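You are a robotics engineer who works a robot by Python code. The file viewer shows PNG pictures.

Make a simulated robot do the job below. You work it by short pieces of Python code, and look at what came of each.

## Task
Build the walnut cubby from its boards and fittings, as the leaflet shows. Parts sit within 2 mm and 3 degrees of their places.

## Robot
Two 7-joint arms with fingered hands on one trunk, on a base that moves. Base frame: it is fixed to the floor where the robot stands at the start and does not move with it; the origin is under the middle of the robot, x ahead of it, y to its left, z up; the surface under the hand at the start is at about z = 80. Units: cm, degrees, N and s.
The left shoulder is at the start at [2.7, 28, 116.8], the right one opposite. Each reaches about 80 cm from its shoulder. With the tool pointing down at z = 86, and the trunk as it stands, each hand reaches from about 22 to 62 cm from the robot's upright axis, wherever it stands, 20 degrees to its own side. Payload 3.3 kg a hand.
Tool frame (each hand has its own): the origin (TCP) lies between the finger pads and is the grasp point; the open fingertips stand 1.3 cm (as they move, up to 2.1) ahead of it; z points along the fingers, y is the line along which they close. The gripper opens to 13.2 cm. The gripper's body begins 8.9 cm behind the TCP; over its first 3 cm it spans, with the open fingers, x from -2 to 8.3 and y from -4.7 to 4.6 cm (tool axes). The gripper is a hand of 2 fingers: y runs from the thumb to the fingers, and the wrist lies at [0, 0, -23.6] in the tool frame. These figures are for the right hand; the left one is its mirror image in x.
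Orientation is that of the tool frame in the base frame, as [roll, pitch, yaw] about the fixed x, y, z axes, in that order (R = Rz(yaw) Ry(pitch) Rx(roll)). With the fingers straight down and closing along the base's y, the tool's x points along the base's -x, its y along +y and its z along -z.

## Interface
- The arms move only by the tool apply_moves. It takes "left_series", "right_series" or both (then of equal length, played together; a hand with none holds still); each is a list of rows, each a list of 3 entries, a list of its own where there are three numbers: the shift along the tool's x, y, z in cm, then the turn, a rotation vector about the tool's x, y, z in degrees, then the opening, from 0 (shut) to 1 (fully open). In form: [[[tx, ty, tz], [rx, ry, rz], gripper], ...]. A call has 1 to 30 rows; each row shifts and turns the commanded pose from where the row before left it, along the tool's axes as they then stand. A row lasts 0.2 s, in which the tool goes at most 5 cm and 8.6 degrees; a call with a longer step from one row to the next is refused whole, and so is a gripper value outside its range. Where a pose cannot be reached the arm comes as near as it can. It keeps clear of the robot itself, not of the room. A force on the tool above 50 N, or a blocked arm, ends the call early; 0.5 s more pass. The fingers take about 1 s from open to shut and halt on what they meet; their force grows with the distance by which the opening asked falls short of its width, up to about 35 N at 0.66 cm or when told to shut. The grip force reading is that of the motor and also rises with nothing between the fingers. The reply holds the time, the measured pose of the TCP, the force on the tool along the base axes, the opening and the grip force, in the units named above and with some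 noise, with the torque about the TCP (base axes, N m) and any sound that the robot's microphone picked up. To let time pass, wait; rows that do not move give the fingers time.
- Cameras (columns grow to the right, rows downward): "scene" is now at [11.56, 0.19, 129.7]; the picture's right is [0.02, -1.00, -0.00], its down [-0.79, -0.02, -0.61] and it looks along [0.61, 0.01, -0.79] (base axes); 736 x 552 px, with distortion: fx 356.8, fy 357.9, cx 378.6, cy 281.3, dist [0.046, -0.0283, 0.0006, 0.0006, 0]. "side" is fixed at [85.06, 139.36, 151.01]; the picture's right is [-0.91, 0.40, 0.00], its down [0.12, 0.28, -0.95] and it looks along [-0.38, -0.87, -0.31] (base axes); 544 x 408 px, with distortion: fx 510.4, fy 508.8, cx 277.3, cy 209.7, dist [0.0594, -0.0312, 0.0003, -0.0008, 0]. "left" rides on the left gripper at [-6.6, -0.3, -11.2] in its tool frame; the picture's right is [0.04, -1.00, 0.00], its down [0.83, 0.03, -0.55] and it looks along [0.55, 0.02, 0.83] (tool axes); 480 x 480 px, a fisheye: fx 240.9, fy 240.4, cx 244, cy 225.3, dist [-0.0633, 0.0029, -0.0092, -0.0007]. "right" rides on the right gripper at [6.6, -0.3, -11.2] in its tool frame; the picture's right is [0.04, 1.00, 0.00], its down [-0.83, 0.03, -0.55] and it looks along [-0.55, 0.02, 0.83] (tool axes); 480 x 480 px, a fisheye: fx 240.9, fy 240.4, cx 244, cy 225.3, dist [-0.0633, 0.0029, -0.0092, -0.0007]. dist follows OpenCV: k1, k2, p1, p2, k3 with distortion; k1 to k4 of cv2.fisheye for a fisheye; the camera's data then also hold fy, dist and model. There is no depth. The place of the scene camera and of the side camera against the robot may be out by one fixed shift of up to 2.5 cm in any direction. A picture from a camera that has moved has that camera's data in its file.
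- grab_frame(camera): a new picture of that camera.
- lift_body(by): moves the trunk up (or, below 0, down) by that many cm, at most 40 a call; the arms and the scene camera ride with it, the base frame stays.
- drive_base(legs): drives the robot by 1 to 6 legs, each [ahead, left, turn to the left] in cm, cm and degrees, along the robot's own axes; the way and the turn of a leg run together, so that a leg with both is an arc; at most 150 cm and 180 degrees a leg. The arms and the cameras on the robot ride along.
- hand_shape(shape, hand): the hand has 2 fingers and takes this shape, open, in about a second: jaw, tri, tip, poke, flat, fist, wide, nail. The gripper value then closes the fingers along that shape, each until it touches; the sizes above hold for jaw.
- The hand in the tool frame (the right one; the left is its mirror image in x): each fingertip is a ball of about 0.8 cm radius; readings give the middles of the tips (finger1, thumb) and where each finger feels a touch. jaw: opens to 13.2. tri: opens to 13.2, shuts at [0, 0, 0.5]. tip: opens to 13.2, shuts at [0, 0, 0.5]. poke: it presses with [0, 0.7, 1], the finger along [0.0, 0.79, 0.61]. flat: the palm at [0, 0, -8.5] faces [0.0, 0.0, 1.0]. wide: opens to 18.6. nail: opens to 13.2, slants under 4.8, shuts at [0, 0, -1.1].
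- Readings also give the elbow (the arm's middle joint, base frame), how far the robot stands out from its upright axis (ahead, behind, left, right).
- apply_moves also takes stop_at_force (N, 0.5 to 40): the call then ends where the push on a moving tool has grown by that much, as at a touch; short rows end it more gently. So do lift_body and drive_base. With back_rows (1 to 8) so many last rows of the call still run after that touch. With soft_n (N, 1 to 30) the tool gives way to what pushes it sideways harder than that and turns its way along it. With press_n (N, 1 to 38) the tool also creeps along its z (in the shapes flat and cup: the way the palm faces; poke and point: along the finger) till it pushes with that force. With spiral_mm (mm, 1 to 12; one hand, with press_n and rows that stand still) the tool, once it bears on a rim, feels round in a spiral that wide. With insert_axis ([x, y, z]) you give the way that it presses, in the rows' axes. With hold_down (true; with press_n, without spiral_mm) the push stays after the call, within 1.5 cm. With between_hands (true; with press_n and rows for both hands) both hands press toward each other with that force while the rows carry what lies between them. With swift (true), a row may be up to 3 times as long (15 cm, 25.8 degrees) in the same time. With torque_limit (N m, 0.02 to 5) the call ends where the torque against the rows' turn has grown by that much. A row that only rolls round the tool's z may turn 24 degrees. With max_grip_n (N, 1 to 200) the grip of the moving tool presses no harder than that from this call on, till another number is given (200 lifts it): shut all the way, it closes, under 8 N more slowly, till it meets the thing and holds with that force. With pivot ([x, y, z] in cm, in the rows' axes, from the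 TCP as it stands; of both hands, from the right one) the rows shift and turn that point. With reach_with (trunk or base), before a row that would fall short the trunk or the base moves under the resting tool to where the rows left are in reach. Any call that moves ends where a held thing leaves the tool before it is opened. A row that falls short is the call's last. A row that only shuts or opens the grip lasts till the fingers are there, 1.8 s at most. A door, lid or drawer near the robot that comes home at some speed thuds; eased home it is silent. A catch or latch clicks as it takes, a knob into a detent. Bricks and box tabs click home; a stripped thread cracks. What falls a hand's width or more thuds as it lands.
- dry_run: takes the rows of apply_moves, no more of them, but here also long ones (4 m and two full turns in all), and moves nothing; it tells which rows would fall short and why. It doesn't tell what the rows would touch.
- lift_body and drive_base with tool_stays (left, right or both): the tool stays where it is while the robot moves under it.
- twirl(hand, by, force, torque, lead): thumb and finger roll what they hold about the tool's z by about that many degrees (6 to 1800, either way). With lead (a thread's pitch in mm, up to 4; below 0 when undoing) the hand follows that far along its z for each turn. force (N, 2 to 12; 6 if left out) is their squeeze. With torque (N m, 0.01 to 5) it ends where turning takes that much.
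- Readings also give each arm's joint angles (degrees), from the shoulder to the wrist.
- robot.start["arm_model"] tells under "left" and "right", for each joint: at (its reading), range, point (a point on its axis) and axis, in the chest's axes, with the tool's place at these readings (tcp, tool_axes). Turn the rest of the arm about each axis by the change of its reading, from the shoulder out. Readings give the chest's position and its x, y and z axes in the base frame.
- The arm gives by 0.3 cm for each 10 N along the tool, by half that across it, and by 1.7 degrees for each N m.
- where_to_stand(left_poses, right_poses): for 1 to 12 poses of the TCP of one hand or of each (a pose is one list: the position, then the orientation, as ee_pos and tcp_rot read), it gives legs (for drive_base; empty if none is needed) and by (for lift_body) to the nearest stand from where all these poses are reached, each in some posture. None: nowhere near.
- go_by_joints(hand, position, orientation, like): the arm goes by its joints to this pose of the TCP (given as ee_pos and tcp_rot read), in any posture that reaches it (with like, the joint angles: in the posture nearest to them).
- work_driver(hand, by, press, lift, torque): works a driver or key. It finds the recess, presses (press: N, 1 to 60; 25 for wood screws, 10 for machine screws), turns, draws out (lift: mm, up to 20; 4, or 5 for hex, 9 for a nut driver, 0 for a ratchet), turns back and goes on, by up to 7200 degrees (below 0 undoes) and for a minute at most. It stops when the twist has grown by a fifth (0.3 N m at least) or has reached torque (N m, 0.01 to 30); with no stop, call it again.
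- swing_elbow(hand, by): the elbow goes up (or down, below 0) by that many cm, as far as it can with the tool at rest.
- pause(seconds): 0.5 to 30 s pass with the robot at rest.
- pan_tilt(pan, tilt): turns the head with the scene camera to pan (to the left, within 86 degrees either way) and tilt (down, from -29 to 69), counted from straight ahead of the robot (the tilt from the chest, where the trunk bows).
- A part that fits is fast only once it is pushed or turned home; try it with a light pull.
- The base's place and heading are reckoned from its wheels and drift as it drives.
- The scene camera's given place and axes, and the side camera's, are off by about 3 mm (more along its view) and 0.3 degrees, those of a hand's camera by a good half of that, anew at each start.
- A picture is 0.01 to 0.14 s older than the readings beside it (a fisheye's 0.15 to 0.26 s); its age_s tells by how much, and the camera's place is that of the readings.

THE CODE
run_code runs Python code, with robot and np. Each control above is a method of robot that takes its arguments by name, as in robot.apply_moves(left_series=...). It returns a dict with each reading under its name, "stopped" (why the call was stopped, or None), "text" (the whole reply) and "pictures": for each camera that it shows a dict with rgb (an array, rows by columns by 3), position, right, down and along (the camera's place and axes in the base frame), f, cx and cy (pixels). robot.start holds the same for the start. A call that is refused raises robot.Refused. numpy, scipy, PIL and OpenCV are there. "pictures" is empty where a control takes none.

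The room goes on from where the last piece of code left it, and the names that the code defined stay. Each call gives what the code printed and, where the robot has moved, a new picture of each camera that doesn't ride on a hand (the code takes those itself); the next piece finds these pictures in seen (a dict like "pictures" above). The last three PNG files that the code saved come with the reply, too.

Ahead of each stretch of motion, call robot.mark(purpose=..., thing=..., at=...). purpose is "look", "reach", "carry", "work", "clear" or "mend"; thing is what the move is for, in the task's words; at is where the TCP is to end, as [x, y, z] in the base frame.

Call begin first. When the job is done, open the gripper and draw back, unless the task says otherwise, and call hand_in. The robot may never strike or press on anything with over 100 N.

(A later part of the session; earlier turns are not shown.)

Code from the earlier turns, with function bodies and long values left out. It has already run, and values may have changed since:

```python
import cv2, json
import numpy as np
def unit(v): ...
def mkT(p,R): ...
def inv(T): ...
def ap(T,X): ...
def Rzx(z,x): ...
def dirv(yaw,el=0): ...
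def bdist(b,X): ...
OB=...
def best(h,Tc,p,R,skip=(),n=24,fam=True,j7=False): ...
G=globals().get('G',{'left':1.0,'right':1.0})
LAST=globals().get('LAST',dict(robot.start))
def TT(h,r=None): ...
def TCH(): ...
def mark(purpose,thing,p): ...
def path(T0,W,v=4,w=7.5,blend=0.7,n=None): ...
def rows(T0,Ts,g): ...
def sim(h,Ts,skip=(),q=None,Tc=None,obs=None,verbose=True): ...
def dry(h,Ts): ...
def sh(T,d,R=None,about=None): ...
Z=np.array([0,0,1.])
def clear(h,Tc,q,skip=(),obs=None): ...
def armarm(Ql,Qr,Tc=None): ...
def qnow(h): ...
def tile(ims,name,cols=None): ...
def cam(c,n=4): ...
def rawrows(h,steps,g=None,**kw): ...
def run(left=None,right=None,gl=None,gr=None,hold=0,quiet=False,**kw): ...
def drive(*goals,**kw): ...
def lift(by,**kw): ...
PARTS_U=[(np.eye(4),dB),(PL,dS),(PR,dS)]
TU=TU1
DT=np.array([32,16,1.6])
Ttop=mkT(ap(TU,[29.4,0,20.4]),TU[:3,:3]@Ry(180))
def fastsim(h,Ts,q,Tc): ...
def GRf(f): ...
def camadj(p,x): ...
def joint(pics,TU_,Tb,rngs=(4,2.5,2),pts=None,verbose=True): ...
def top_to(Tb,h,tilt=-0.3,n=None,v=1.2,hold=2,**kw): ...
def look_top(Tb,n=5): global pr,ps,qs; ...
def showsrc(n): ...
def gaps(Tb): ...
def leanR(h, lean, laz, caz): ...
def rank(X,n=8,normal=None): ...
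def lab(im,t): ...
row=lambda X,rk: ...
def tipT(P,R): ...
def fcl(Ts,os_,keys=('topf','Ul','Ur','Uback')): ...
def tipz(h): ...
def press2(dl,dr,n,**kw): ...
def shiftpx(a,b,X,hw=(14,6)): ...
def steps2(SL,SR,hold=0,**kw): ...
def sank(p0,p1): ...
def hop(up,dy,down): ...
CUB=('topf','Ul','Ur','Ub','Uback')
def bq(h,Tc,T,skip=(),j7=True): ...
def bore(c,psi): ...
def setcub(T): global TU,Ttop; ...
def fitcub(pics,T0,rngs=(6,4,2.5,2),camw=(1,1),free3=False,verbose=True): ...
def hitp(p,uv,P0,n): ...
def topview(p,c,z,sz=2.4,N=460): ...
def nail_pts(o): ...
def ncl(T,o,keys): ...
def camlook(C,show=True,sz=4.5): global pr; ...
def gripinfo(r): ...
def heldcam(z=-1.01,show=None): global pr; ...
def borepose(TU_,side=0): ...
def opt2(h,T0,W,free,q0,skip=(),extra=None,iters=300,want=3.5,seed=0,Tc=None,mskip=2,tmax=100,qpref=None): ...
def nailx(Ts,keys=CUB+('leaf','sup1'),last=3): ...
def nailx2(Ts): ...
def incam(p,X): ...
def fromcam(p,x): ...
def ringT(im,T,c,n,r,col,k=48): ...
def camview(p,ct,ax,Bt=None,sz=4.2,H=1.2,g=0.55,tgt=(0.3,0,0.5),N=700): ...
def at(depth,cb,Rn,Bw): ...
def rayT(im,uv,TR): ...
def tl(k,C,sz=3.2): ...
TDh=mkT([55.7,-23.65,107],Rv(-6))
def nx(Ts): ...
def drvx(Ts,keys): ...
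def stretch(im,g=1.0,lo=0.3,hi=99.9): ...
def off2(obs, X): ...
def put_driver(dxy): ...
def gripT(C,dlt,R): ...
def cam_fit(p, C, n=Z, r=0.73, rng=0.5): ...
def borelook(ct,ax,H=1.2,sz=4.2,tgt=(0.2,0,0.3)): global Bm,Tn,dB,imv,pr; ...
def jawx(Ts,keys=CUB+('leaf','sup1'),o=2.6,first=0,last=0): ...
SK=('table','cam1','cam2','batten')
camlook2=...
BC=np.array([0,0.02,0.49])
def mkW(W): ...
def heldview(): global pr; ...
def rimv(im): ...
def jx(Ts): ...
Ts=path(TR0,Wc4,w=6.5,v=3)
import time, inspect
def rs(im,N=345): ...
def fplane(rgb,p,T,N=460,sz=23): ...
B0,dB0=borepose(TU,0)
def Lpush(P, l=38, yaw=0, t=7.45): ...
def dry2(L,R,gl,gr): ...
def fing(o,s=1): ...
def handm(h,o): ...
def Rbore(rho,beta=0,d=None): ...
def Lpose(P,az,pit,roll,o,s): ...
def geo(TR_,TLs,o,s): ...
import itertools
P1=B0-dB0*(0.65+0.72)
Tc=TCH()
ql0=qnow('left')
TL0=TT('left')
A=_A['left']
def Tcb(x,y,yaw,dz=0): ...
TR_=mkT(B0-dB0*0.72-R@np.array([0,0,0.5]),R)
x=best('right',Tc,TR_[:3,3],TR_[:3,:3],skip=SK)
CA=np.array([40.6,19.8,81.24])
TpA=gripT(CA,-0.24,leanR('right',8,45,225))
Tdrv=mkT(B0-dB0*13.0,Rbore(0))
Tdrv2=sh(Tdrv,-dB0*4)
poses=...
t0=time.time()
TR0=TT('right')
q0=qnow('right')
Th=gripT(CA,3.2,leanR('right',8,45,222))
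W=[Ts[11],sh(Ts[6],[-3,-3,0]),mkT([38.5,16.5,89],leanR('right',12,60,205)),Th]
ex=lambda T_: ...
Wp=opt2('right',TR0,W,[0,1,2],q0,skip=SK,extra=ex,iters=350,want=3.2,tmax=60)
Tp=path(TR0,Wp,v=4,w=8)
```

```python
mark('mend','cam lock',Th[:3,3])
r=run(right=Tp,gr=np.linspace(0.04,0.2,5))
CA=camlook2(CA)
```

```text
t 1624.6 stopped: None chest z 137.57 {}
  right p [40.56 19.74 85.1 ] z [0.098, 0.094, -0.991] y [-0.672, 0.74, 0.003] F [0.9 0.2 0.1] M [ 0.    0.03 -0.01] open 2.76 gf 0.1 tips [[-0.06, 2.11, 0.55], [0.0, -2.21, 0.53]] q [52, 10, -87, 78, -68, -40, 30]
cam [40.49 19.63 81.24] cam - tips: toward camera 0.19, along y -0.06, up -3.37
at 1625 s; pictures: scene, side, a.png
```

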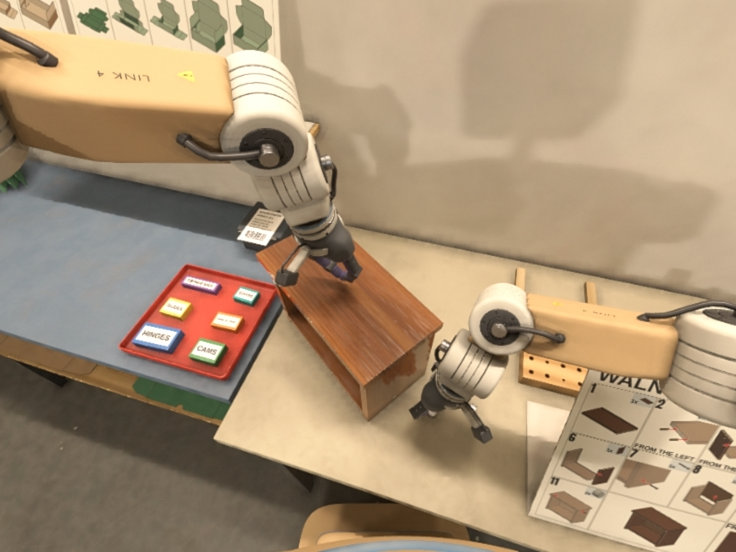

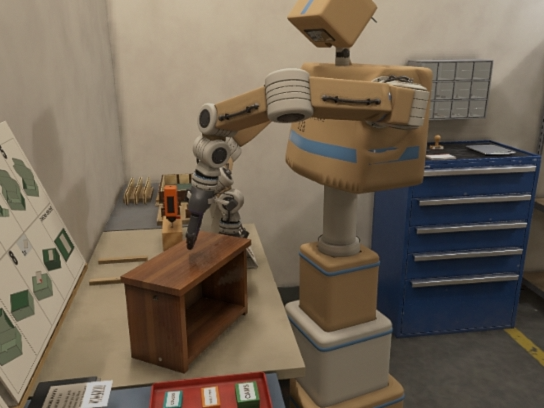

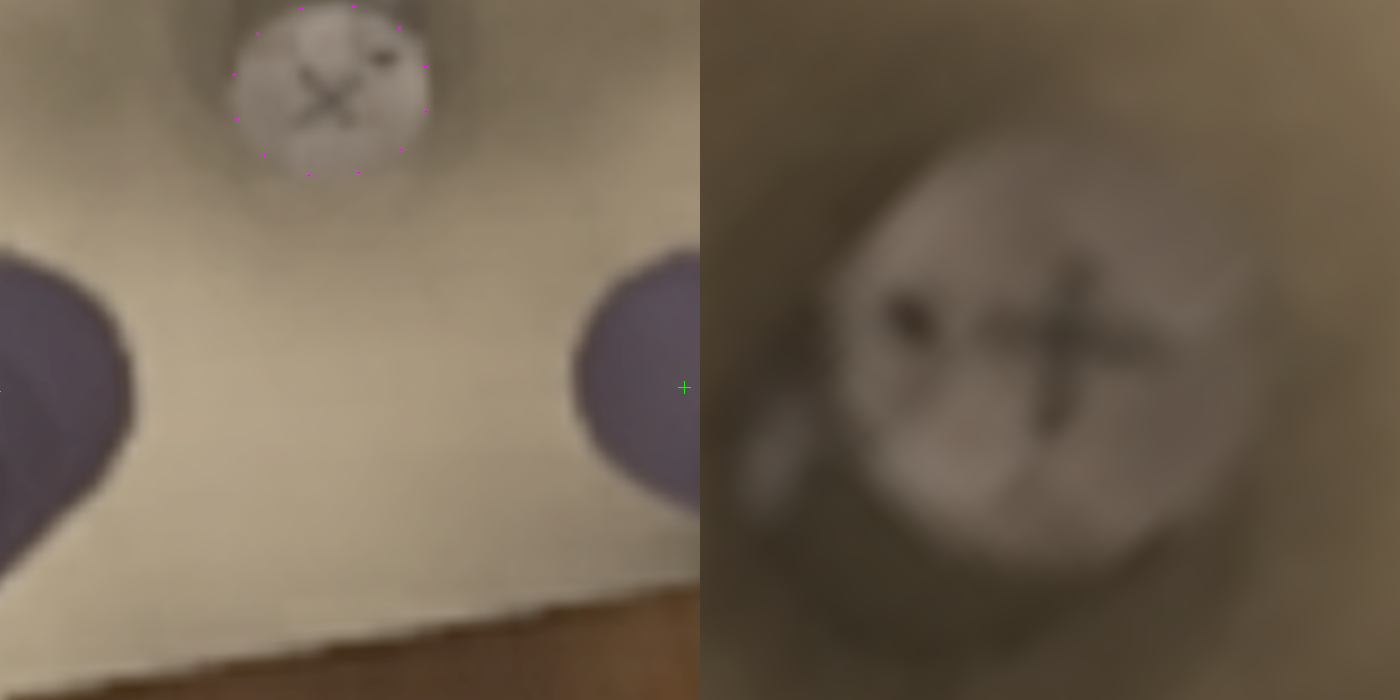

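```python
CA=np.array([40.53,19.67,81.24]);arrA=172.5
Rp_=leanR('right',8,42,222);Tg=gripT(CA,-0.2,Rp_)
mark('reach','cam lock',Tg[:3,3])
r=run(right=path(TT('right'),[Tg],v=1.2),hold=1)
T=TT('right');print('balls',[ap(T,t).round(2) for t in LAST['right_fingertips']],ap(T,BC).round(2))
Cn=camlook2(CA)
```

```text
t 1626.0 stopped: None chest z 137.57 {'right_touch': [None, [0.55, -2.38, 1.44]]}
  right p [40.52 19.65 81.46] z [0.102, 0.097, -0.99] y [-0.672, 0.74, 0.003] F [0.1 0.4 1.3] M [-0.05 -0.02  0.03] open 2.79 gf 0.3 tips [[-0.06, 2.11, 0.55], [0.0, -2.21, 0.53]] q [49, 9, -90, 71, -58, -39, 22]
balls [array([39.2 , 21.31, 80.93]), array([42.06, 18.07, 80.93])] [40.56 19.72 80.97]
cam [40.25 19.58 81.24] cam - tips: toward camera 0.32, along y 0.10, up 0.27
at 1626 s; pictures: scene, side, a.png
```

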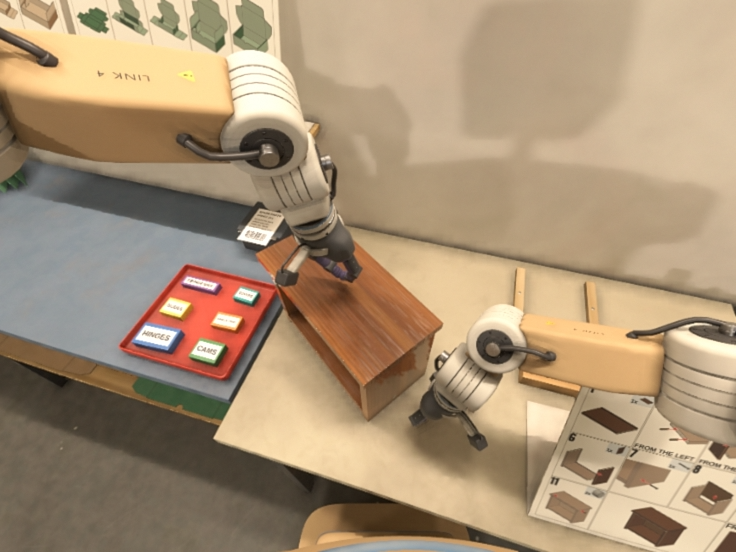

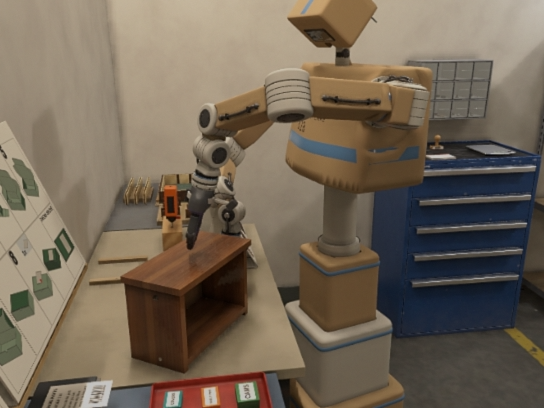

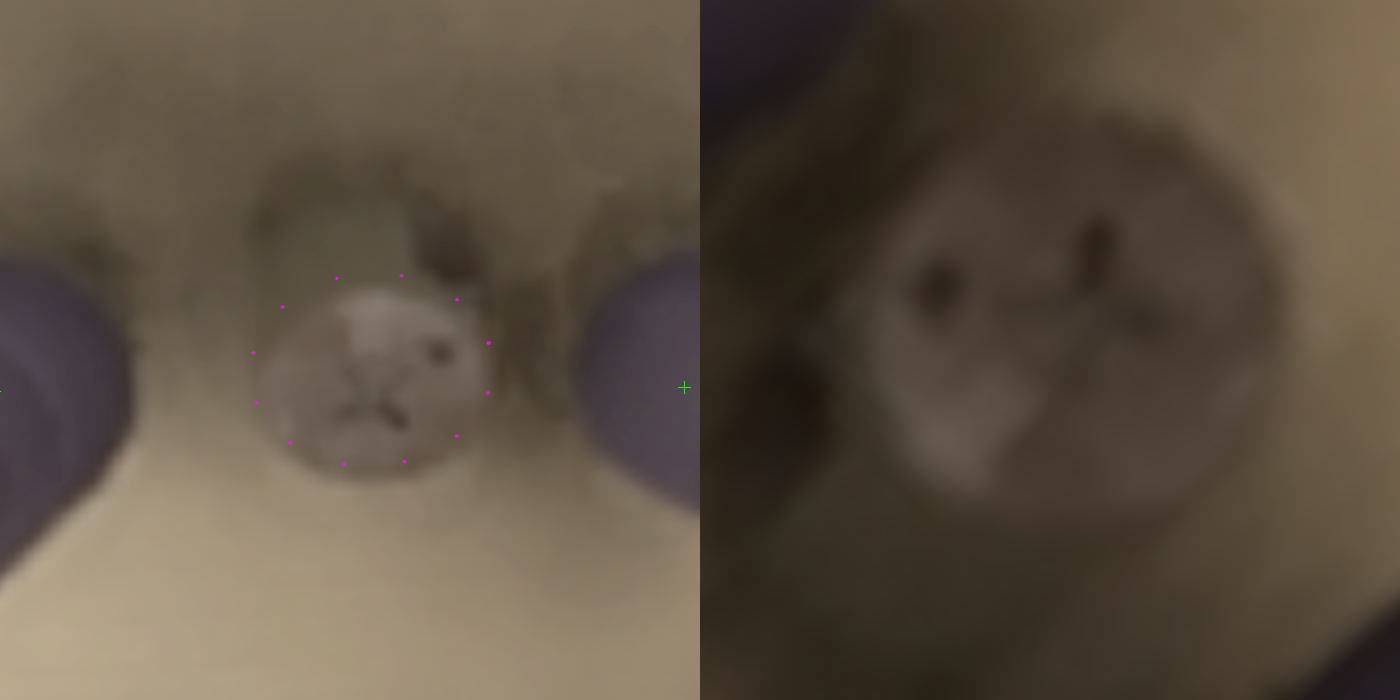

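```python
T=TT('right');d=0.1*unit(T[:3,0]*[1,1,0])+0.1*T[:3,1]+0.1*Z
r=rawrows('right',[T[:3,:3].T@d,np.zeros(3)]);T=TT('right');print('balls',[ap(T,t).round(2) for t in LAST['right_fingertips']]);gripinfo(r)
r=rawrows('right',[np.zeros(3)]*4,g=0.0,max_grip_n=4);G['right']=0.0
T=TT('right');print('balls',[ap(T,t).round(2) for t in LAST['right_fingertips']]);gripinfo(r)
if r.get('right_touch'): print('touch',[None if t is None else ap(T,t).round(2) for t in r['right_touch']])
j1=heldview();tile([j1],'a.png')
```

```text
balls [array([39.13, 21.25, 80.91]), array([41.99, 18.01, 80.91])]
p [40.45 19.6  81.44] F [ 1.1 -0.3  0.9] None touch [[0.45, 2.01, 1.4], [0.54, -2.38, 1.41]] tips [[-0.06, 2.11, 0.55], [0.0, -2.21, 0.53]] open 2.78 gf 0.0
balls [array([39.55, 20.69, 80.93]), array([41.45, 18.58, 80.97])]
p [40.46 19.61 81.49] F [-0.8 -0.4  0.8] None touch [[-0.21, 0.89, 0.49], [-0.03, -0.78, 0.78]] tips [[0.03, 1.41, 0.56], [0.03, -1.43, 0.52]] open 1.16 gf 2.9
touch [array([40.07, 20.45, 81.03]), array([41.09, 19.12, 80.72])]
   t 1627.7 top centre at z=0.6: [-0.22 -0.26  0.6 ]
at 1628 s; pictures: scene, side, a.png
```

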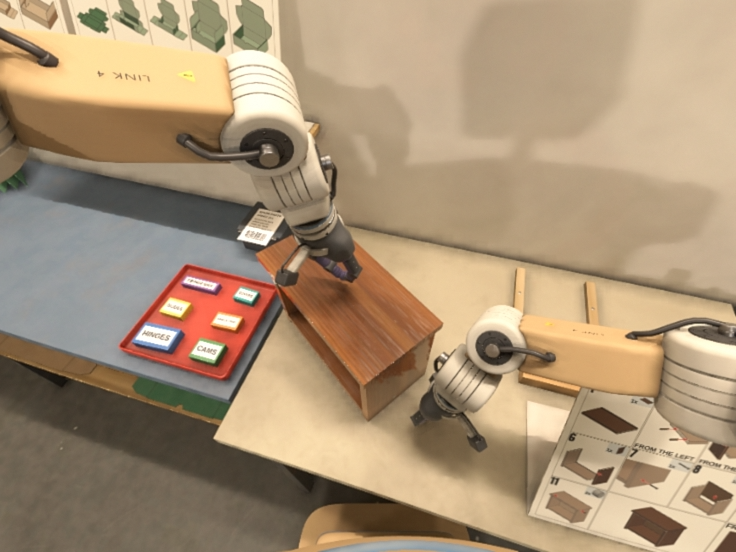

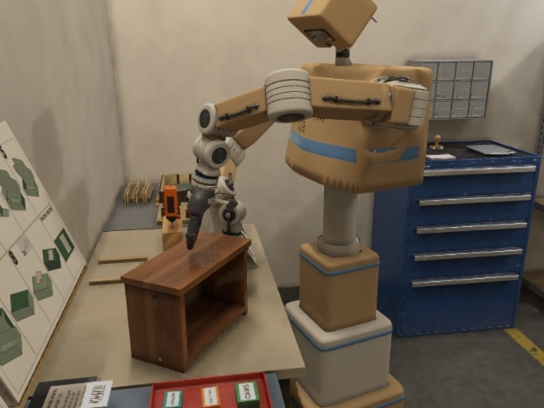

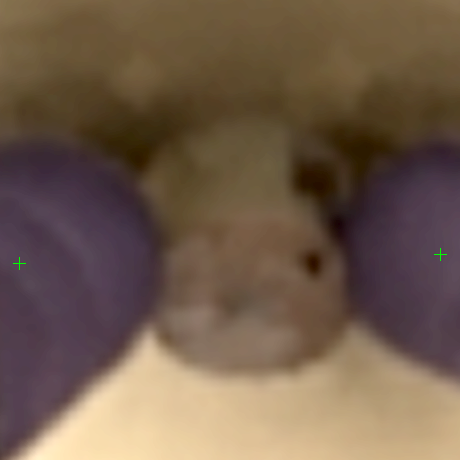

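```python
TR0=TT('right');Cc=np.r_[(ap(TR0,[0,0,0.5]))[:2],81.24]
# cam frame in tool: z = nose direction, x = arrow
CT=inv(TR0)@mkT(Cc,Rzx(-Z,dirv(arrA)));print(CT.round(3))
def Tins(L,B=None,d=None):
    B=B0 if B is None else B;d=dB0 if d is None else d
    return mkT(B+d*(L-1.24),Rzx(d,Z))@inv(CT)
TR_=Tins(0.0);print(TR_.round(2))
bN=(-0.5,12.5,14,-5);Tc2=Tcb(*bN);TL2=Tc2@inv(Tc)@sh(TL0,Z*6)
PRm,rR=handm('right',1.2);XR=ap(TR_,PRm)
def geo2(az,pit,roll,o,s):
    PLm,rL=handm('left',o);i0=0 if s==1 else 12;pu=np.zeros(len(rL),bool);pu[i0:i0+7]=True;c1=[];c2=[]
    for L in (0.0,1.0):
        T=Lpose(B0+dB0*(L-1.24-0.8),az,pit,roll,o,s);X=ap(T,PLm);e=np.min([bdist(OB[q],X) for q in CUB],0)-rL;e[i0:i0+3]+=[5,0.5,0.2];c1.append(e[pu].min());c2.append(e[~pu].min())
    T=Lpose(B0+dB0*(0.3-1.24-0.8),az,pit,roll,o,s);X=ap(T,PLm);d=np.linalg.norm(X[:,None]-XR[None],axis=-1)-rL[:,None]-rR[None];t=d[i0+1:i0+4,:24].min();d[i0:i0+4,:24]=9
    return min(c1),min(c2),t,d[:,:24].min(),d[:,24:].min(),T
def scoreL(x,s,v=False):
    c1,c2,t,h1,h2,T=geo2(*x,s)
    J=4*max(0.8-c1,0)+2*max(2.0-c2,0)+6*max(0.5-t,0)+max(1.3-h1,0)+max(3-h2,0)
    if J>9 and not v: return J+10
    Tl=path(TL2,[sh(T,-T[:3,2]*5+Z*2),T],v=8,w=20);Q,E=fastsim('left',Tl,ql0,Tc2);m=np.minimum(Q-A['lo'],A['hi']-Q).min(1);c,w=clear('left',Tc2,Q[-1:],SK+CUB)
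    J+=3*min(max(E),3)+0.1*max(18-m[-1],0)+0.05*max(10-m.min(),0)+0.5*max(4.5-c[0],0)+0.05*len(Tl)
    if v: print(s,np.round(x,1),'J %.2f pusher %.2f rest %.2f tip %.2f hh %.2f body %.2f | marg %.0f %.0f self %.1f n %d'%(J,c1,c2,t,h1,h2,m.min(),m[-1],c[0],len(Tl)),Q[-1].round())
    return J
rs_=np.random.RandomState(0);t0=time.time();cand=[]
for i in range(2500):
    x=np.array([rs_.uniform(-35,35),rs_.uniform(10,60),rs_.uniform(0,360),rs_.uniform(4,18)]);x[3]=min(x[3],13.2);s=rs_.choice([1,-1]);cand.append((scoreL(x,s),s,x))
cand.sort(key=lambda t:t[0]);print(time.time()-t0);fin=[]
for J,s,x in cand[:8]:
    for it in range(150):
        y=x+rs_.randn(4)*[4,3,8,0.8]*(1 if it<90 else 0.4);y[3]=np.clip(y[3],3,13.2);K=scoreL(y,s)
        if K<J: J,x=K,y
    scoreL(x,s,True);fin.append((J,s,x))
```

```text
[[ 0.64 -0.76  0.14 -0.03]
 [ 0.76  0.65  0.   -0.  ]
 [-0.09  0.1   0.99  0.26]
 [ 0.    0.    0.    1.  ]]
[[-0.52  0.52  0.67 40.44]
 [ 0.56 -0.38  0.73 26.26]
 [ 0.64  0.76 -0.09 97.55]
 [ 0.    0.    0.    1.  ]]
21.34967613220215
1 [ 2.1 38.6 56.   8.5] J 2.91 pusher 0.80 rest 1.63 tip 0.22 hh 1.13 body 3.25 | marg 16 17 self 6.6 n 5 [ 100.   -6. -129.  110.  -60.  -53.   49.]
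1 [ 0.9 37.9 54.2  8.5] J 2.86 pusher 0.81 rest 1.60 tip 0.23 hh 1.17 body 3.29 | marg 17 17 self 6.5 n 5 [ 100.   -5. -130.  111.  -58.  -55.   48.]
1 [ 2.  39.6 64.9  7.9] J 3.00 pusher 0.87 rest 1.71 tip 0.22 hh 1.13 body 3.00 | marg 15 15 self 6.5 n 6 [ 102.   -8. -130.  109.  -59.  -50.   41.]
1 [ 2.5 39.2 60.9  8.1] J 2.87 pusher 0.85 rest 1.71 tip 0.23 hh 1.15 body 3.05 | marg 15 16 self 6.4 n 6 [ 101.   -7. -130.  109.  -60.  -51.   45.]
1 [-15.   17.5 338.3   6.1] J 4.40 pusher 1.05 rest 1.31 tip 0.13 hh 0.79 body 4.44 | marg 20 21 self 4.7 n 6 [  53.   27. -126.  102.   62.  -40.  -19.]
-1 [ -5.9  31.2 236.8   7.8] J 4.21 pusher 1.02 rest 1.54 tip 0.12 hh 0.78 body 3.07 | marg 16 24 self 5.5 n 9 [  80.   20. -120.  115.   -6.  -72.  148.]
1 [ -0.2  32.5 -10.4   8.7] J 4.10 pusher 0.79 rest 1.61 tip 0.22 hh 1.13 body 2.90 | marg 13 13 self 3.3 n 5 [  88.    1. -134.  113.  -55.  -75.  108.]
1 [ 1.3 41.2 65.2  8. ] J 3.02 pusher 0.80 rest 1.60 tip 0.23 hh 1.14 body 3.36 | marg 17 17 self 7.3 n 6 [ 102.   -6. -129.  108.  -57.  -48.   36.]
at 1628 s; pictures: none, as the robot has not moved
```

```python
KL=(1.5,39.0,58.0,8.3)
def draw3(items,c,sz=34,N=460):
    ims=[];fr=np.cross(Z,dB0)
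    for ex_,ey_ in ((dB0,Z),(-fr,Z),(dB0,fr)):
        im=np.full((N,N,3),255,np.uint8);f=lambda X:(int(N/2+(X-c)@ex_*N/sz),int(N/2-(X-c)@ey_*N/sz))
        for T,d in [(Ttop,DT)]+[(TU@A_,d_) for A_,d_ in PARTS_U]:
            V=np.array([ap(T,np.array(i)*d) for i in itertools.product((0,1),repeat=3)]);cv2.polylines(im,[cv2.convexHull(np.array([f(v) for v in V]))],True,(150,90,30),1)
        for X,r_,col in items:
            for p,q in zip(X,r_): cv2.circle(im,f(p),int(q*N/sz),col,1)
        cv2.circle(im,f(B0),int(0.75*N/sz),(0,160,0),2);ims.append(im)
    tile(ims,'a.png')
TLp=Lpose(B0+dB0*(0.3-1.24-0.8),*KL,1);PLm,rL=handm('left',KL[3]);print(TLp.round(2))
draw3([(XR,rR,(255,0,0)),(ap(TLp,PLm),rL,(0,0,255))],B0+Z*4-dB0*2)
print('thumb',ap(inv(TU),ap(TLp,PLm[12])).round(1),'cam',ap(inv(TU),ap(TLp,[-6.6,-0.3,-11.2])).round(1),'bore',ap(inv(TU),B0).round(1),'wrist',ap(TLp,[0,0,-23.6]).round(1))
```

```text
[[  0.36  -0.52   0.78  42.53]
 [ -0.84  -0.54   0.02  28.73]
 [  0.41  -0.66  -0.63 101.1 ]
 [  0.     0.     0.     1.  ]]
thumb [ 4.1  7.6 22.9] cam [-2.  20.4 24.4] bore [-1.6  8.5 16.3] wrist [ 24.2  28.2 115.9]
at 1628 s; pictures: a.png
```

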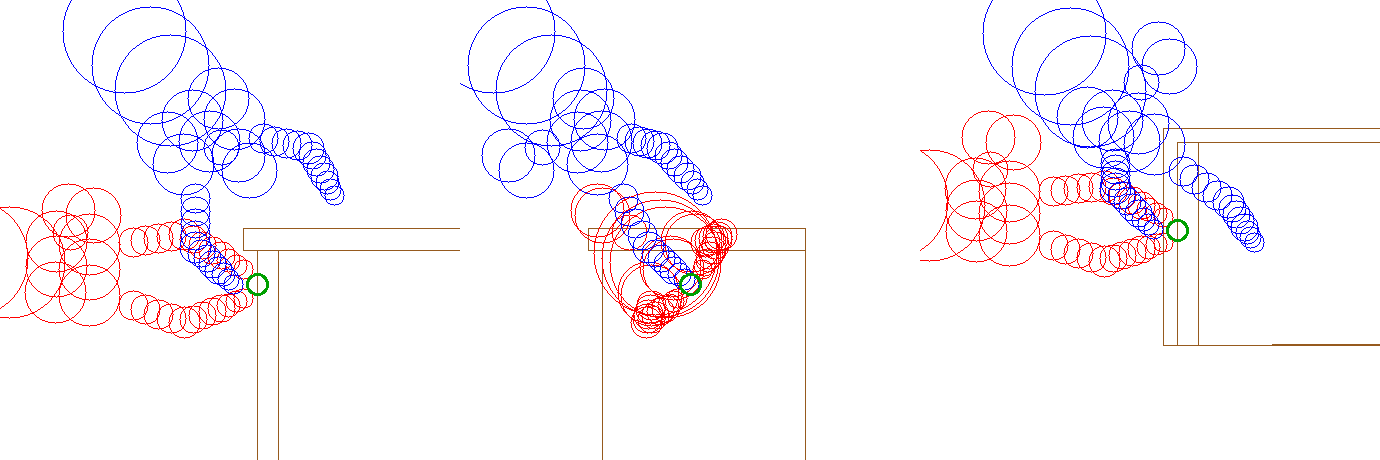

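```python
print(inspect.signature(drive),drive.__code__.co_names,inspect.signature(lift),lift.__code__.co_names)
print('right fingers to cubby at L=0',np.round((np.min([bdist(OB[q],XR) for q in CUB],0)-rR)[:24],1))
Mb=Tc2@inv(Tc)   # how a hand rides with the drive and the trunk
fd=unit(ap(TLp,PLm[0])-ap(TLp,PLm[6]));print('finger dir',fd.round(2))
TLs=sh(TLp,-fd*4-dB0*0.5+Z*4+np.cross(Z,dB0)*2);TL0=TT('left');ql0=qnow('left')
Lp=path(TL0,[sh(TL0,Z*4),inv(Mb)@TLs],v=3,w=7);print(len(Lp),(inv(Mb)@TLs)[:3,3].round(1));sim('left',Lp,skip=SK)
print('left to cubby',[round(float((np.min([bdist(OB[q],ap(T,PLm)) for q in CUB],0)-rL).min()),1) for T in Lp])
qr0=qnow('right');TR1=mkT([40.5,19.5,91.5],leanR('right',20,55,215))
Rp=path(TR0,[sh(TR0,Z*2.5),TR1],v=1.6,w=4);print(len(Rp));sim('right',Rp,skip=SK);print(jawx(Rp,o=1.2).round(1))
Q,E=fastsim('right',Rp,qr0,Tc);q1=Q[-1]
for f in (0.33,0.66,1): print('ride',clear('right',Tcb(6.21-6.71*f,20-7.5*f,14,0),q1[None],SK))
print('lowered',clear('right',Tc2,q1[None],SK),(Mb@TR1)[:3,3].round(1))
Tpre=Tins(-0.9);T1=Mb@TR1
from scipy.spatial.transform import Rotation as Rot, Slerp
sl=Slerp([0,1],Rot.from_matrix([T1[:3,:3],Tpre[:3,:3]]));print('turn',np.degrees(Rot.from_matrix(Tpre[:3,:3]@T1[:3,:3].T).magnitude()))
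W=[mkT(p,sl(f).as_matrix()) for p,f in (([34,16,91],0.3),([34,19,96],0.6),([36,20,98],0.85))]+[Tins(-2.8),Tpre]
Wc=opt2('right',T1,W,[0,1,2],q1,skip=SK,extra=lambda T_:jawx(T_,o=1.2,last=3),iters=400,want=3.2,Tc=Tc2,tmax=60)
```

```text
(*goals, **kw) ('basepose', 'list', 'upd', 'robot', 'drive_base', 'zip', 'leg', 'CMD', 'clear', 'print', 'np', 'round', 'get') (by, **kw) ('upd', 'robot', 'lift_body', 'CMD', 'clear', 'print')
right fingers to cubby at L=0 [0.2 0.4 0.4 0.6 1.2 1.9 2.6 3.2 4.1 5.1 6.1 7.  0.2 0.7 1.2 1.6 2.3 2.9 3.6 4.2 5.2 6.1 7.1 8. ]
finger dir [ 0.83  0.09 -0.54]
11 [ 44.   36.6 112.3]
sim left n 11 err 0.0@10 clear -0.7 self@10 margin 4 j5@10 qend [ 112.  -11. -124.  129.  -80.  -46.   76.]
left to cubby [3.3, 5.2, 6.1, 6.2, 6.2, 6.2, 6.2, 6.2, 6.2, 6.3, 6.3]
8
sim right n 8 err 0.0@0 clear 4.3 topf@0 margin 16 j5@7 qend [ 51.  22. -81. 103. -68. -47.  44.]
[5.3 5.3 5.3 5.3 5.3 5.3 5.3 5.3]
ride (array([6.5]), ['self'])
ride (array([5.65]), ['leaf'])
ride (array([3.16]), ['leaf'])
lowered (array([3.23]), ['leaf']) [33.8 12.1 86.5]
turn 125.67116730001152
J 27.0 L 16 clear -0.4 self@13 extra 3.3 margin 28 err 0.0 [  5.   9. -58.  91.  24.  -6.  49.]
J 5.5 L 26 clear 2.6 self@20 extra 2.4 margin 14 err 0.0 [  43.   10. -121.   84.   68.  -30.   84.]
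at 1628 s; pictures: none, as the robot has not moved
```

```python
fr0=np.cross(Z,dB0);xr=TR_[:3,0]
TLb=Lpose(B0+dB0*(-1.24-0.8-0.5),*KL,1)   # 0.5 behind the cam
TLv=sh(TLb,xr*4.0);TLs=sh(TLb,xr*4.0+Z*4+dB0*2.5)
for bN in ((-0.5,13,14,0),(-2.5,15,14,0),(-3,13,14,0),(-3,15,14,-2),(-2,11,14,0)):
    Tc2=Tcb(*bN);Mb=Tc2@inv(Tc);print('==',bN)
    Lp=path(TL0,[sh(TL0,Z*3),inv(Mb)@TLs],v=3,w=7);Q,E=fastsim('left',Lp,ql0,Tc);c,w=clear('left',Tc,Q,SK);m=np.minimum(Q-A['lo'],A['hi']-Q).min()
    Lq=path(TLs,[TLv,TLb,TLp],v=1.5);Q2,E2=fastsim('left',Lq,Q[-1],Tc2);c2,w2=clear('left',Tc2,Q2,SK+CUB);m2=np.minimum(Q2-A['lo'],A['hi']-Q2).min()
    print(' left: err %.1f %.1f clear %.1f %.1f marg %.0f %.0f'%(max(E),max(E2),c.min(),c2.min(),m,m2),Q2[-1].round(),'cub',min(round(float((np.min([bdist(OB[q],ap(T,PLm)) for q in CUB],0)-rL).min()),1) for T in Lq))
    T1=Mb@TR1;W=[mkT(p,sl(f).as_matrix()) for p,f in (([34,16,94],0.3),([35,19,97],0.6),([37,21,98],0.85))]+[Tins(-2.8),Tpre]
    Wc=opt2('right',T1,W,[0,1,2],q1,skip=SK,extra=lambda T_:jawx(T_,o=1.2,last=4),iters=150,want=3.0,Tc=Tc2,tmax=20)
```

```text
== (-0.5, 13, 14, 0)
 left: err 0.0 0.0 clear 4.4 4.9 marg 18 13 [  93.   -7. -134.  102.  -50.  -57.   39.] cub -0.5
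J 9.0 L 16 clear 0.8 self@13 extra 3.4 margin 29 err 0.0 [  5.   6. -57.  79.  23.   5.  52.]
J 4.1 L 21 clear 2.2 self@17 extra 3.1 margin 21 err 0.0 [ 23.  11. -92.  74.  50.  -7.  75.]
== (-2.5, 15, 14, 0)
 left: err 0.0 0.0 clear 4.4 6.3 marg 19 12 [  93.  -11. -134.   96.  -48.  -52.   35.] cub -0.5
J 3.6 L 16 clear 1.9 self@13 extra 3.4 margin 33 err 0.0 [  6.  10. -55.  80.  20.   5.  55.]
J 2.1 L 17 clear 2.9 self@14 extra 3.4 margin 21 err 0.0 [ 15.  14. -74.  78.  36.   1.  67.]
== (-3, 13, 14, 0)
 left: err 0.0 0.0 clear 4.4 7.4 marg 18 13 [  93.   -6. -134.   97.  -43.  -53.   29.] cub -0.5
J 7.2 L 16 clear 1.1 self@13 extra 3.4 margin 29 err 0.0 [  7.   6. -54.  75.  20.   6.  54.]
J 2.1 L 17 clear 2.8 self@14 extra 3.4 margin 32 err 0.0 [ 25.  11. -90.  71.  46.  -6.  78.]
== (-3, 15, 14, -2)
 left: err 0.0 0.0 clear 6.4 6.8 marg 21 13 [  95.  -10. -132.   97.  -51.  -51.   36.] cub -0.5
J 3.9 L 16 clear 1.8 self@13 extra 3.4 margin 33 err 0.0 [  6.  11. -54.  85.  20.   1.  54.]
J 2.1 L 17 clear 3.0 self@14 extra 3.4 margin 26 err 0.0 [ 20.  16. -80.  82.  40.  -5.  70.]
== (-2, 11, 14, 0)
 left: err 0.0 0.0 clear 4.4 7.1 marg 17 12 [  93.   -2. -135.  102.  -41.  -56.   27.] cub -0.5
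J 15.4 L 16 clear 0.0 self@13 extra 2.5 margin 25 err 0.0 [  7.   2. -56.  73.  21.   6.  52.]
J 2.3 L 18 clear 2.7 self@14 extra 3.4 margin 20 err 0.0 [  35.    5. -113.   64.   59.  -19.   93.]
at 1628 s; pictures: none, as the robot has not moved
```

```python
bN=(-3,15,14,0);Tc2=Tcb(*bN);Mb=Tc2@inv(Tc)
def lchk(Lq,TRx,o=8.3):
    P,r_=handm('left',o);XR_=ap(TRx,PRm);a=[];b=[]
    for T in Lq:
        X=ap(T,P);a.append((np.min([bdist(OB[q],X) for q in CUB],0)-r_).min());b.append((np.linalg.norm(X[:,None]-XR_[None],axis=-1)-r_[:,None]-rR[None]).min())
    print(' cub',np.round(a,1),'\n rh ',np.round(b,1))
TLb=Lpose(B0+dB0*(-1.24-0.8-0.7),*KL,1)
TLv=sh(TLb,xr*3.5-dB0*1.3);TLs=sh(TLb,xr*3.5+Z*5-dB0*0.8)
Lq=path(TLs,[TLv,TLb,TLp],v=1.0);lchk(Lq,TR_)
Lp=path(TL0,[sh(TL0,Z*3),inv(Mb)@TLs],v=3,w=7);Q=sim('left',Lp,skip=SK);lchk(Lp,TR1);print(len(Lp),(inv(Mb)@TLs)[:3,3].round(1))
Q,E=fastsim('left',Lp,ql0,Tc);Q2,E2=fastsim('left',Lq,Q[-1],Tc2);print(clear('left',Tc2,Q2,SK+CUB)[0].round(1),np.minimum(Q2-A['lo'],A['hi']-Q2).min(1).round())
lchk([Tcb(6.21-9.21*f,20-5*f,14,0)@inv(Tc)@inv(Mb)@TLs for f in np.linspace(0,1,6)],TR_)
Rp=path(TR0,[sh(TR0,Z*2.5),TR1],v=1.6,w=4)
dry2(Lp,Rp,0.446,0.0)
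```

```text
cub [2.7 2.1 1.7 1.6 1.7 1.7 1.7 1.9 1.9 1.3 1. ] 
 rh  [4.2 3.7 3.1 2.7 2.4 2.1 1.5 0.9 0.5 0.2 0. ]
sim left n 11 err 0.0@9 clear 4.9 self@10 margin 13 j2@10 qend [ 104.  -10. -126.  111.  -66.  -49.   53.]
 cub [3.1 4.5 4.7 4.4 4.1 3.7 3.4 3.1 2.7 2.5 2.4] 
 rh  [17.  16.8 16.1 15.2 14.4 13.6 13.  12.5 11.9 11.5 11.3]
11 [ 48.9  34.2 108.3]
[5.  5.1 5.2 5.2 5.3 5.6 6.2 6.9 7.6 8.3 8.6] [13. 13. 12. 12. 11. 11. 10. 10. 10. 10. 10.]
 cub [2.4 2.4 2.4 2.4 2.4 3. ] 
 rh  [7.8 6.7 5.6 4.8 4.4 4.5]
every row is in reach
left fingertips at the last pose, as now bent (base frame): [[55.3, 22.9, 107.7], [55.7, 23.3, 108.5]]
right fingertips at the last pose, as now bent (base frame): [[43.7, 11.9, 91.2], [44.7, 9.5, 90.8]]
at 1628 s; pictures: scene, side
```

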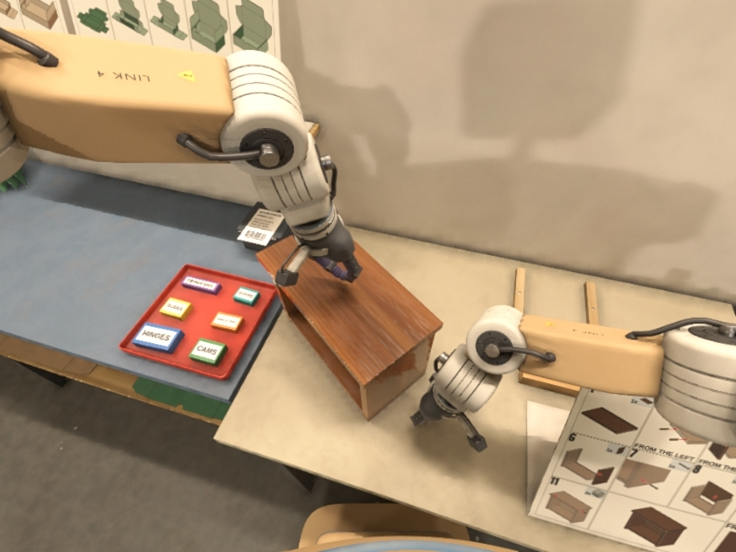

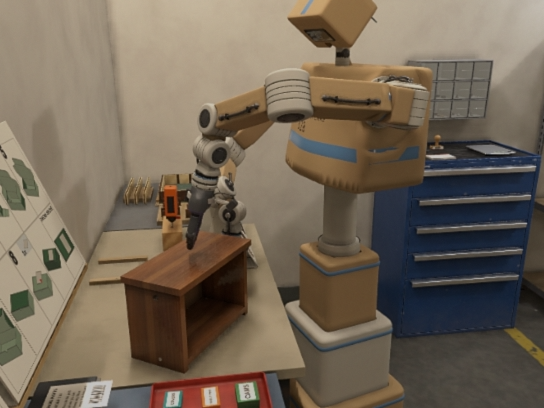

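```python
mark('carry','cam lock',TR1[:3,3])
r=run(left=Lp,right=Rp,gl=np.linspace(0.1,0.446,4),gr=0.0)
gripinfo(r);print(LAST['left_fingertips'],LAST['left_opening'])
j2=heldview();pl=cam('left',3)
TLn=TT('left');tile([j1,j2,fplane(pl['rgb'],pl,TLn)],'a.png')
```

```text
t 1631.2 stopped: None chest z 137.83 {'right_touch': [[-0.12, 0.74, 0.55], [-0.21, -0.6, 0.51]]}
  left p [ 48.78  34.15 108.39] z [0.779, 0.019, -0.627] y [-0.518, -0.543, -0.661] F [-0.3 -0.3  0.1] M [-0.04  0.03 -0.02] open 8.11 gf 0.0 tips [[-0.02, 4.83, 0.5], [-0.08, -4.96, 0.52]] q [103, -9, -125, 112, -69, -50, 54]
  right p [40.49 19.33 91.49] z [0.195, 0.283, -0.939] y [-0.569, 0.813, 0.127] F [-0.6  0.4  0. ] M [-0.    0.02  0.02] open 0.93 gf 3.2 tips [[0.03, 1.41, 0.56], [0.03, -1.43, 0.52]] q [51, 22, -82, 104, -68, -47, 44]
p [40.49 19.33 91.49] F [-0.6  0.4  0. ] None touch [[-0.12, 0.74, 0.55], [-0.21, -0.6, 0.51]] tips [[0.03, 1.41, 0.56], [0.03, -1.43, 0.52]] open 0.93 gf 3.2
[[-0.02, 4.83, 0.5], [-0.08, -4.96, 0.52]] 8.11
   t 1631.2 top centre at z=0.6: [-0.34  0.14  0.6 ]
at 1631 s; pictures: scene, side, a.png
```

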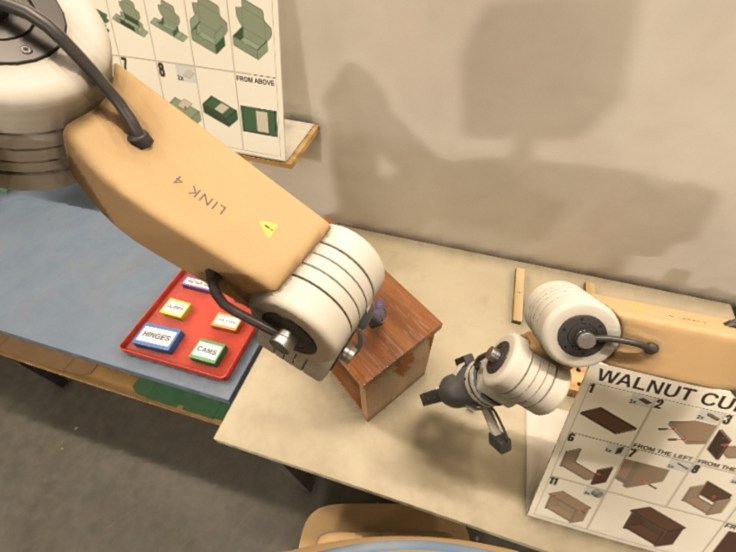

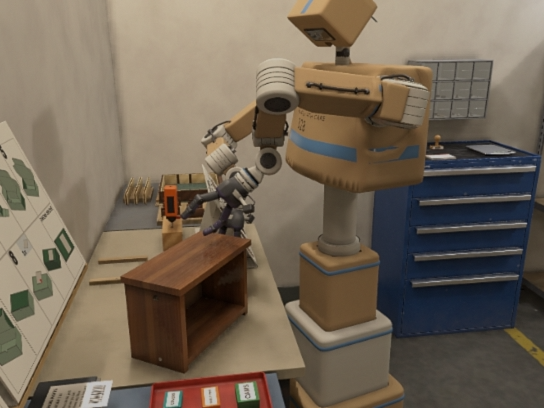

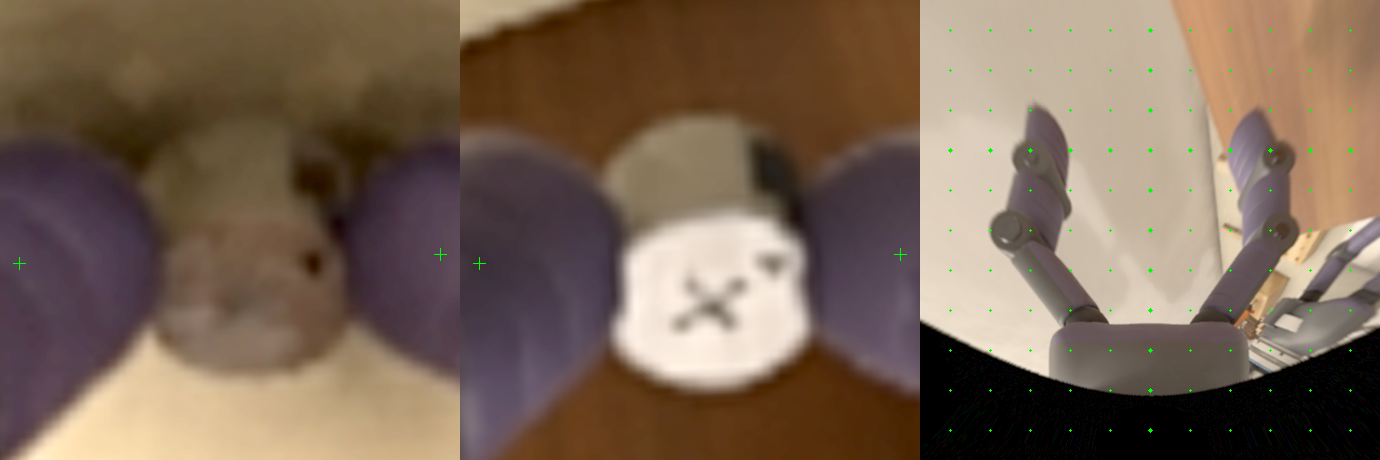

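```python
mark('carry','cam lock',(Mb@TR1)[:3,3])
r=drive((-3,15,14))
gripinfo(r);print(TT('left')[:3,3].round(2),TLs[:3,3].round(2))
pS=cam('scene',4);pr=cam('right',6);pl=cam('left',6)
Tn,qs_=fitcub([pr,pl,pS],TU,rngs=(10,6,4,2.5,2),camw=(1,1))
print(borepose(Tn,0),B0)
tile([pr,pl],'a.png')
```

```text
base [-2.47 14.63 14.4 ] None None
p [31.34 14.58 91.52] F [ 0.7  0.4 -1.2] None touch [[-0.25, 0.81, 0.67], [-0.22, -0.55, 0.51]] tips [[0.03, 1.41, 0.56], [0.03, -1.43, 0.52]] open 0.93 gf 2.8
[ 39.57  29.36 108.27] [ 39.63  29.25 108.34]
n 402 mad 0.08 centre [50.74 39.32] yaw 54.12 d [0.02 0.15 0.73] cams [[0.07, -0.12, 0.0, -0.17, -0.09, -0.07], [-0.18, 0.07, 0.4, 0.17, 0.42, -0.1], [0.09, 0.04, 0.2, -0.18, -0.07, 0.13]]
(array([41.54, 27.46, 97.5 ]), array([0.59, 0.81, 0.  ])) [41.37 27.42 97.5 ]
at 1633 s; pictures: scene, side, a.png
```

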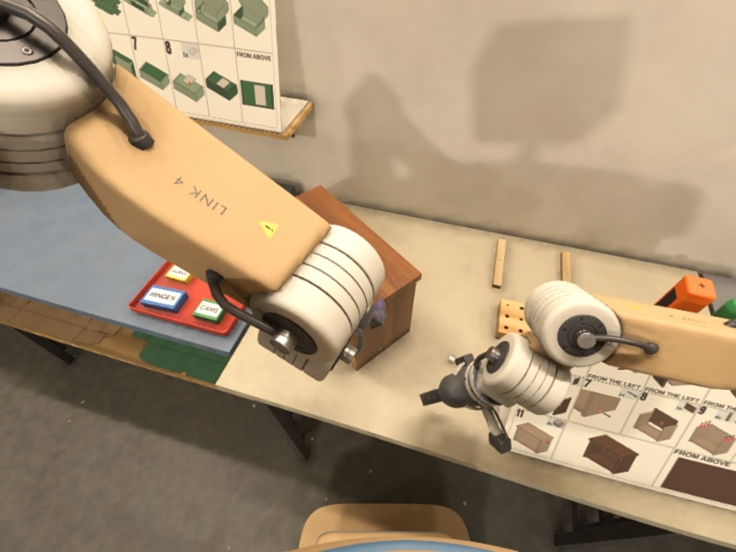

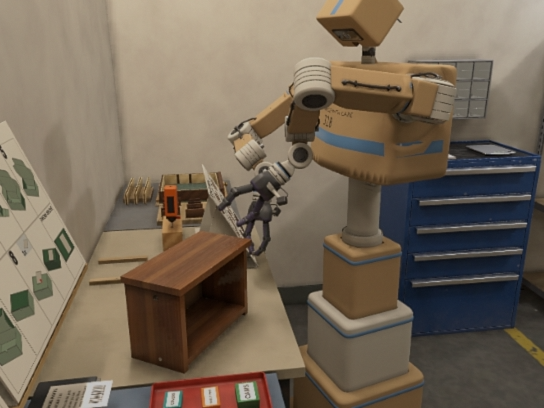

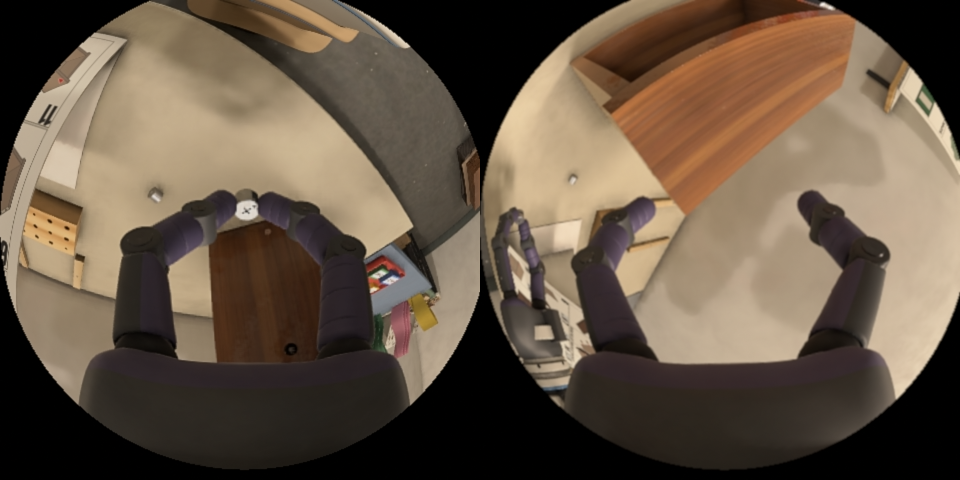

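```python
setcub(Tn);B0,dB0=borepose(TU,0);Tc=TCH()
Tpre=Tins(-0.8);T1=TT('right');q1=qnow('right');XL=ap(TT('left'),PLm)
def exr(T_):
    e=jawx(T_,o=1.2,last=4);return np.minimum(e,[ (np.linalg.norm(ap(T,PRm)[:,None]-XL[None],axis=-1)-rR[:,None]-rL[None]).min() for T in T_])
sl=Slerp([0,1],Rot.from_matrix([T1[:3,:3],Tpre[:3,:3]]))
W=[mkT(p,sl(f).as_matrix()) for p,f in (([33,16.5,94],0.3),([35,19,96.5],0.6),([37,21.5,97.7],0.85))]+[Tins(-2.8),Tpre]
Wc=opt2('right',T1,W,[0,1,2],q1,skip=SK,extra=exr,iters=400,want=3.0,tmax=60)
Ts=path(T1,Wc,w=6.5,v=3);print(len(Ts));Qs=sim('right',Ts,skip=SK);print(exr(Ts).round(1));dry('right',Ts)
Q,E=fastsim('right',Ts,q1,Tc);armarm(np.tile(qnow('left'),(len(Q),1)),Q)
for T in Ts[::2]: print(np.round(T[:3,3],1),np.round(T[:3,2],2),np.round(T[:3,0],2))
```

```text
J 2.7 L 16 clear 2.2 self@13 extra 3.3 margin 33 err 0.0 [  7.  10. -55.  78.  20.   6.  56.]
J 2.0 L 16 clear 3.0 self@9 extra 3.3 margin 23 err 0.0 [ 14.  13. -70.  77.  31.   3.  66.]
22
sim right n 22 err 0.0@3 clear 2.6 self@16 margin 19 j5@0 qend [ 14.  13. -69.  77.  31.   3.  66.]
[ 6.6  7.7  9.   9.6  9.4  8.4  7.4  6.7  6.3  6.2  6.4  6.1  6.2  7.3  8.8 10.5  8.5  6.8  5.6  5.1  4.   3.3]
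arm-arm 5.5@21
[31.2 15.2 91.7] [ 0.2   0.31 -0.93] [-0.81 -0.48 -0.33]
[30.7 18.  92.5] [ 0.24  0.42 -0.87] [-0.87 -0.3  -0.38]
[30.3 18.3 93.5] [ 0.27  0.54 -0.8 ] [-0.92 -0.11 -0.39]
[30.2 15.4 94.7] [ 0.29  0.64 -0.71] [-0.94  0.07 -0.33]
[30.1 12.4 95.9] [ 0.33  0.72 -0.61] [-0.94  0.23 -0.24]
[30.1  9.5 97. ] [ 0.39  0.78 -0.49] [-0.92  0.37 -0.13]
[30.2  7.5 98.4] [ 0.45  0.81 -0.38] [-0.87  0.49  0.01]
[ 31.6  11.3 101. ] [ 0.51  0.82 -0.27] [-0.81  0.56  0.17]
[ 33.5  16.2 102.3] [ 0.57  0.8  -0.17] [-0.73  0.59  0.34]
[36.5 20.5 99.8] [ 0.62  0.77 -0.12] [-0.63  0.59  0.51]
[39.5 24.7 97.8] [ 0.66  0.74 -0.09] [-0.54  0.56  0.63]
at 1633 s; pictures: scene, side
```

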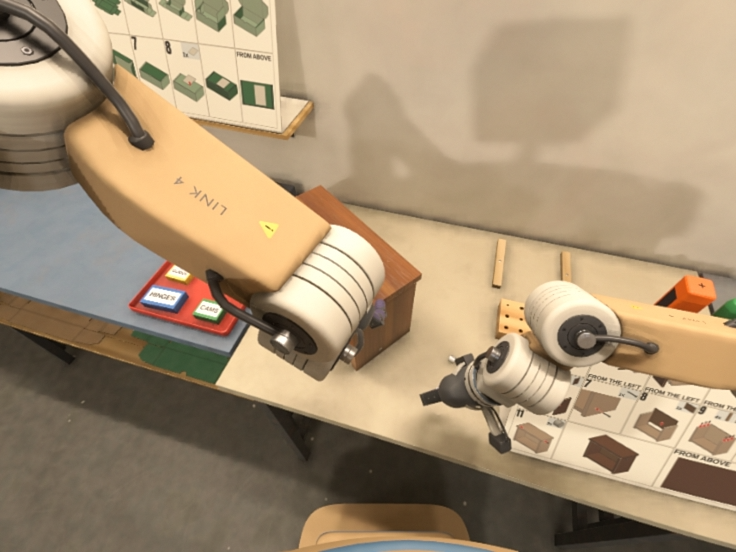

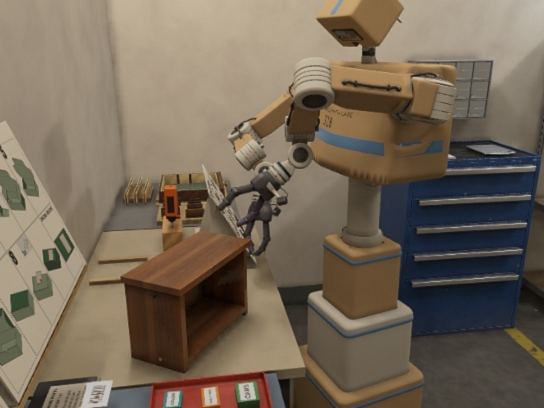

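```python
W=[mkT(p,sl(f).as_matrix()) for p,f in (([33.5,16,94],0.3),([35.3,18.5,96.5],0.6),([37.2,21.5,97.7],0.85))]+[Tins(-2.8),Tpre]
Ts=path(T1,W,w=6.5,v=3);print(len(Ts));Qs=sim('right',Ts,skip=SK);print(exr(Ts).round(1))
Q,E=fastsim('right',Ts,q1,Tc);c,w=clear('right',Tc,Q,SK);print(list(zip(c.round(1).tolist(),w)));armarm(np.tile(qnow('left'),(len(Q),1)),Q)
print(robot.dry_run(right_series=rows(TT('right'),Ts+[Tins(0.1)],np.zeros(len(Ts)+1)))['text'])
```

```text
22
sim right n 22 err 0.0@20 clear 2.2 self@21 margin 19 j5@0 qend [  7.  10. -55.  78.  20.   6.  56.]
[6.1 5.9 5.8 5.8 5.8 6.  6.2 6.7 7.  7.4 7.9 8.1 7.8 7.4 6.7 6.  5.3 4.5 5.5 5.2 3.9 3.3]
[(6.1, 'leaf'), (6.0, 'leaf'), (5.9, 'leaf'), (5.9, 'leaf'), (5.9, 'leaf'), (6.0, 'leaf'), (5.8, 'leaf'), (5.7, 'leaf'), (5.7, 'leaf'), (5.8, 'leaf'), (6.0, 'leaf'), (6.2, 'leaf'), (6.5, 'leaf'), (6.2, 'sup1'), (5.8, 'sup1'), (5.6, 'sup1'), (5.4, 'self'), (4.7, 'self'), (4.1, 'self'), (3.3, 'self'), (2.6, 'self'), (2.2, 'self')]
arm-arm 5.5@21
every row is in reach
right fingertips at the last pose, as now bent (base frame): [[46.7, 16.9, 98.5], [45.5, 18.2, 96.5]]
at 1633 s; pictures: scene, side
```

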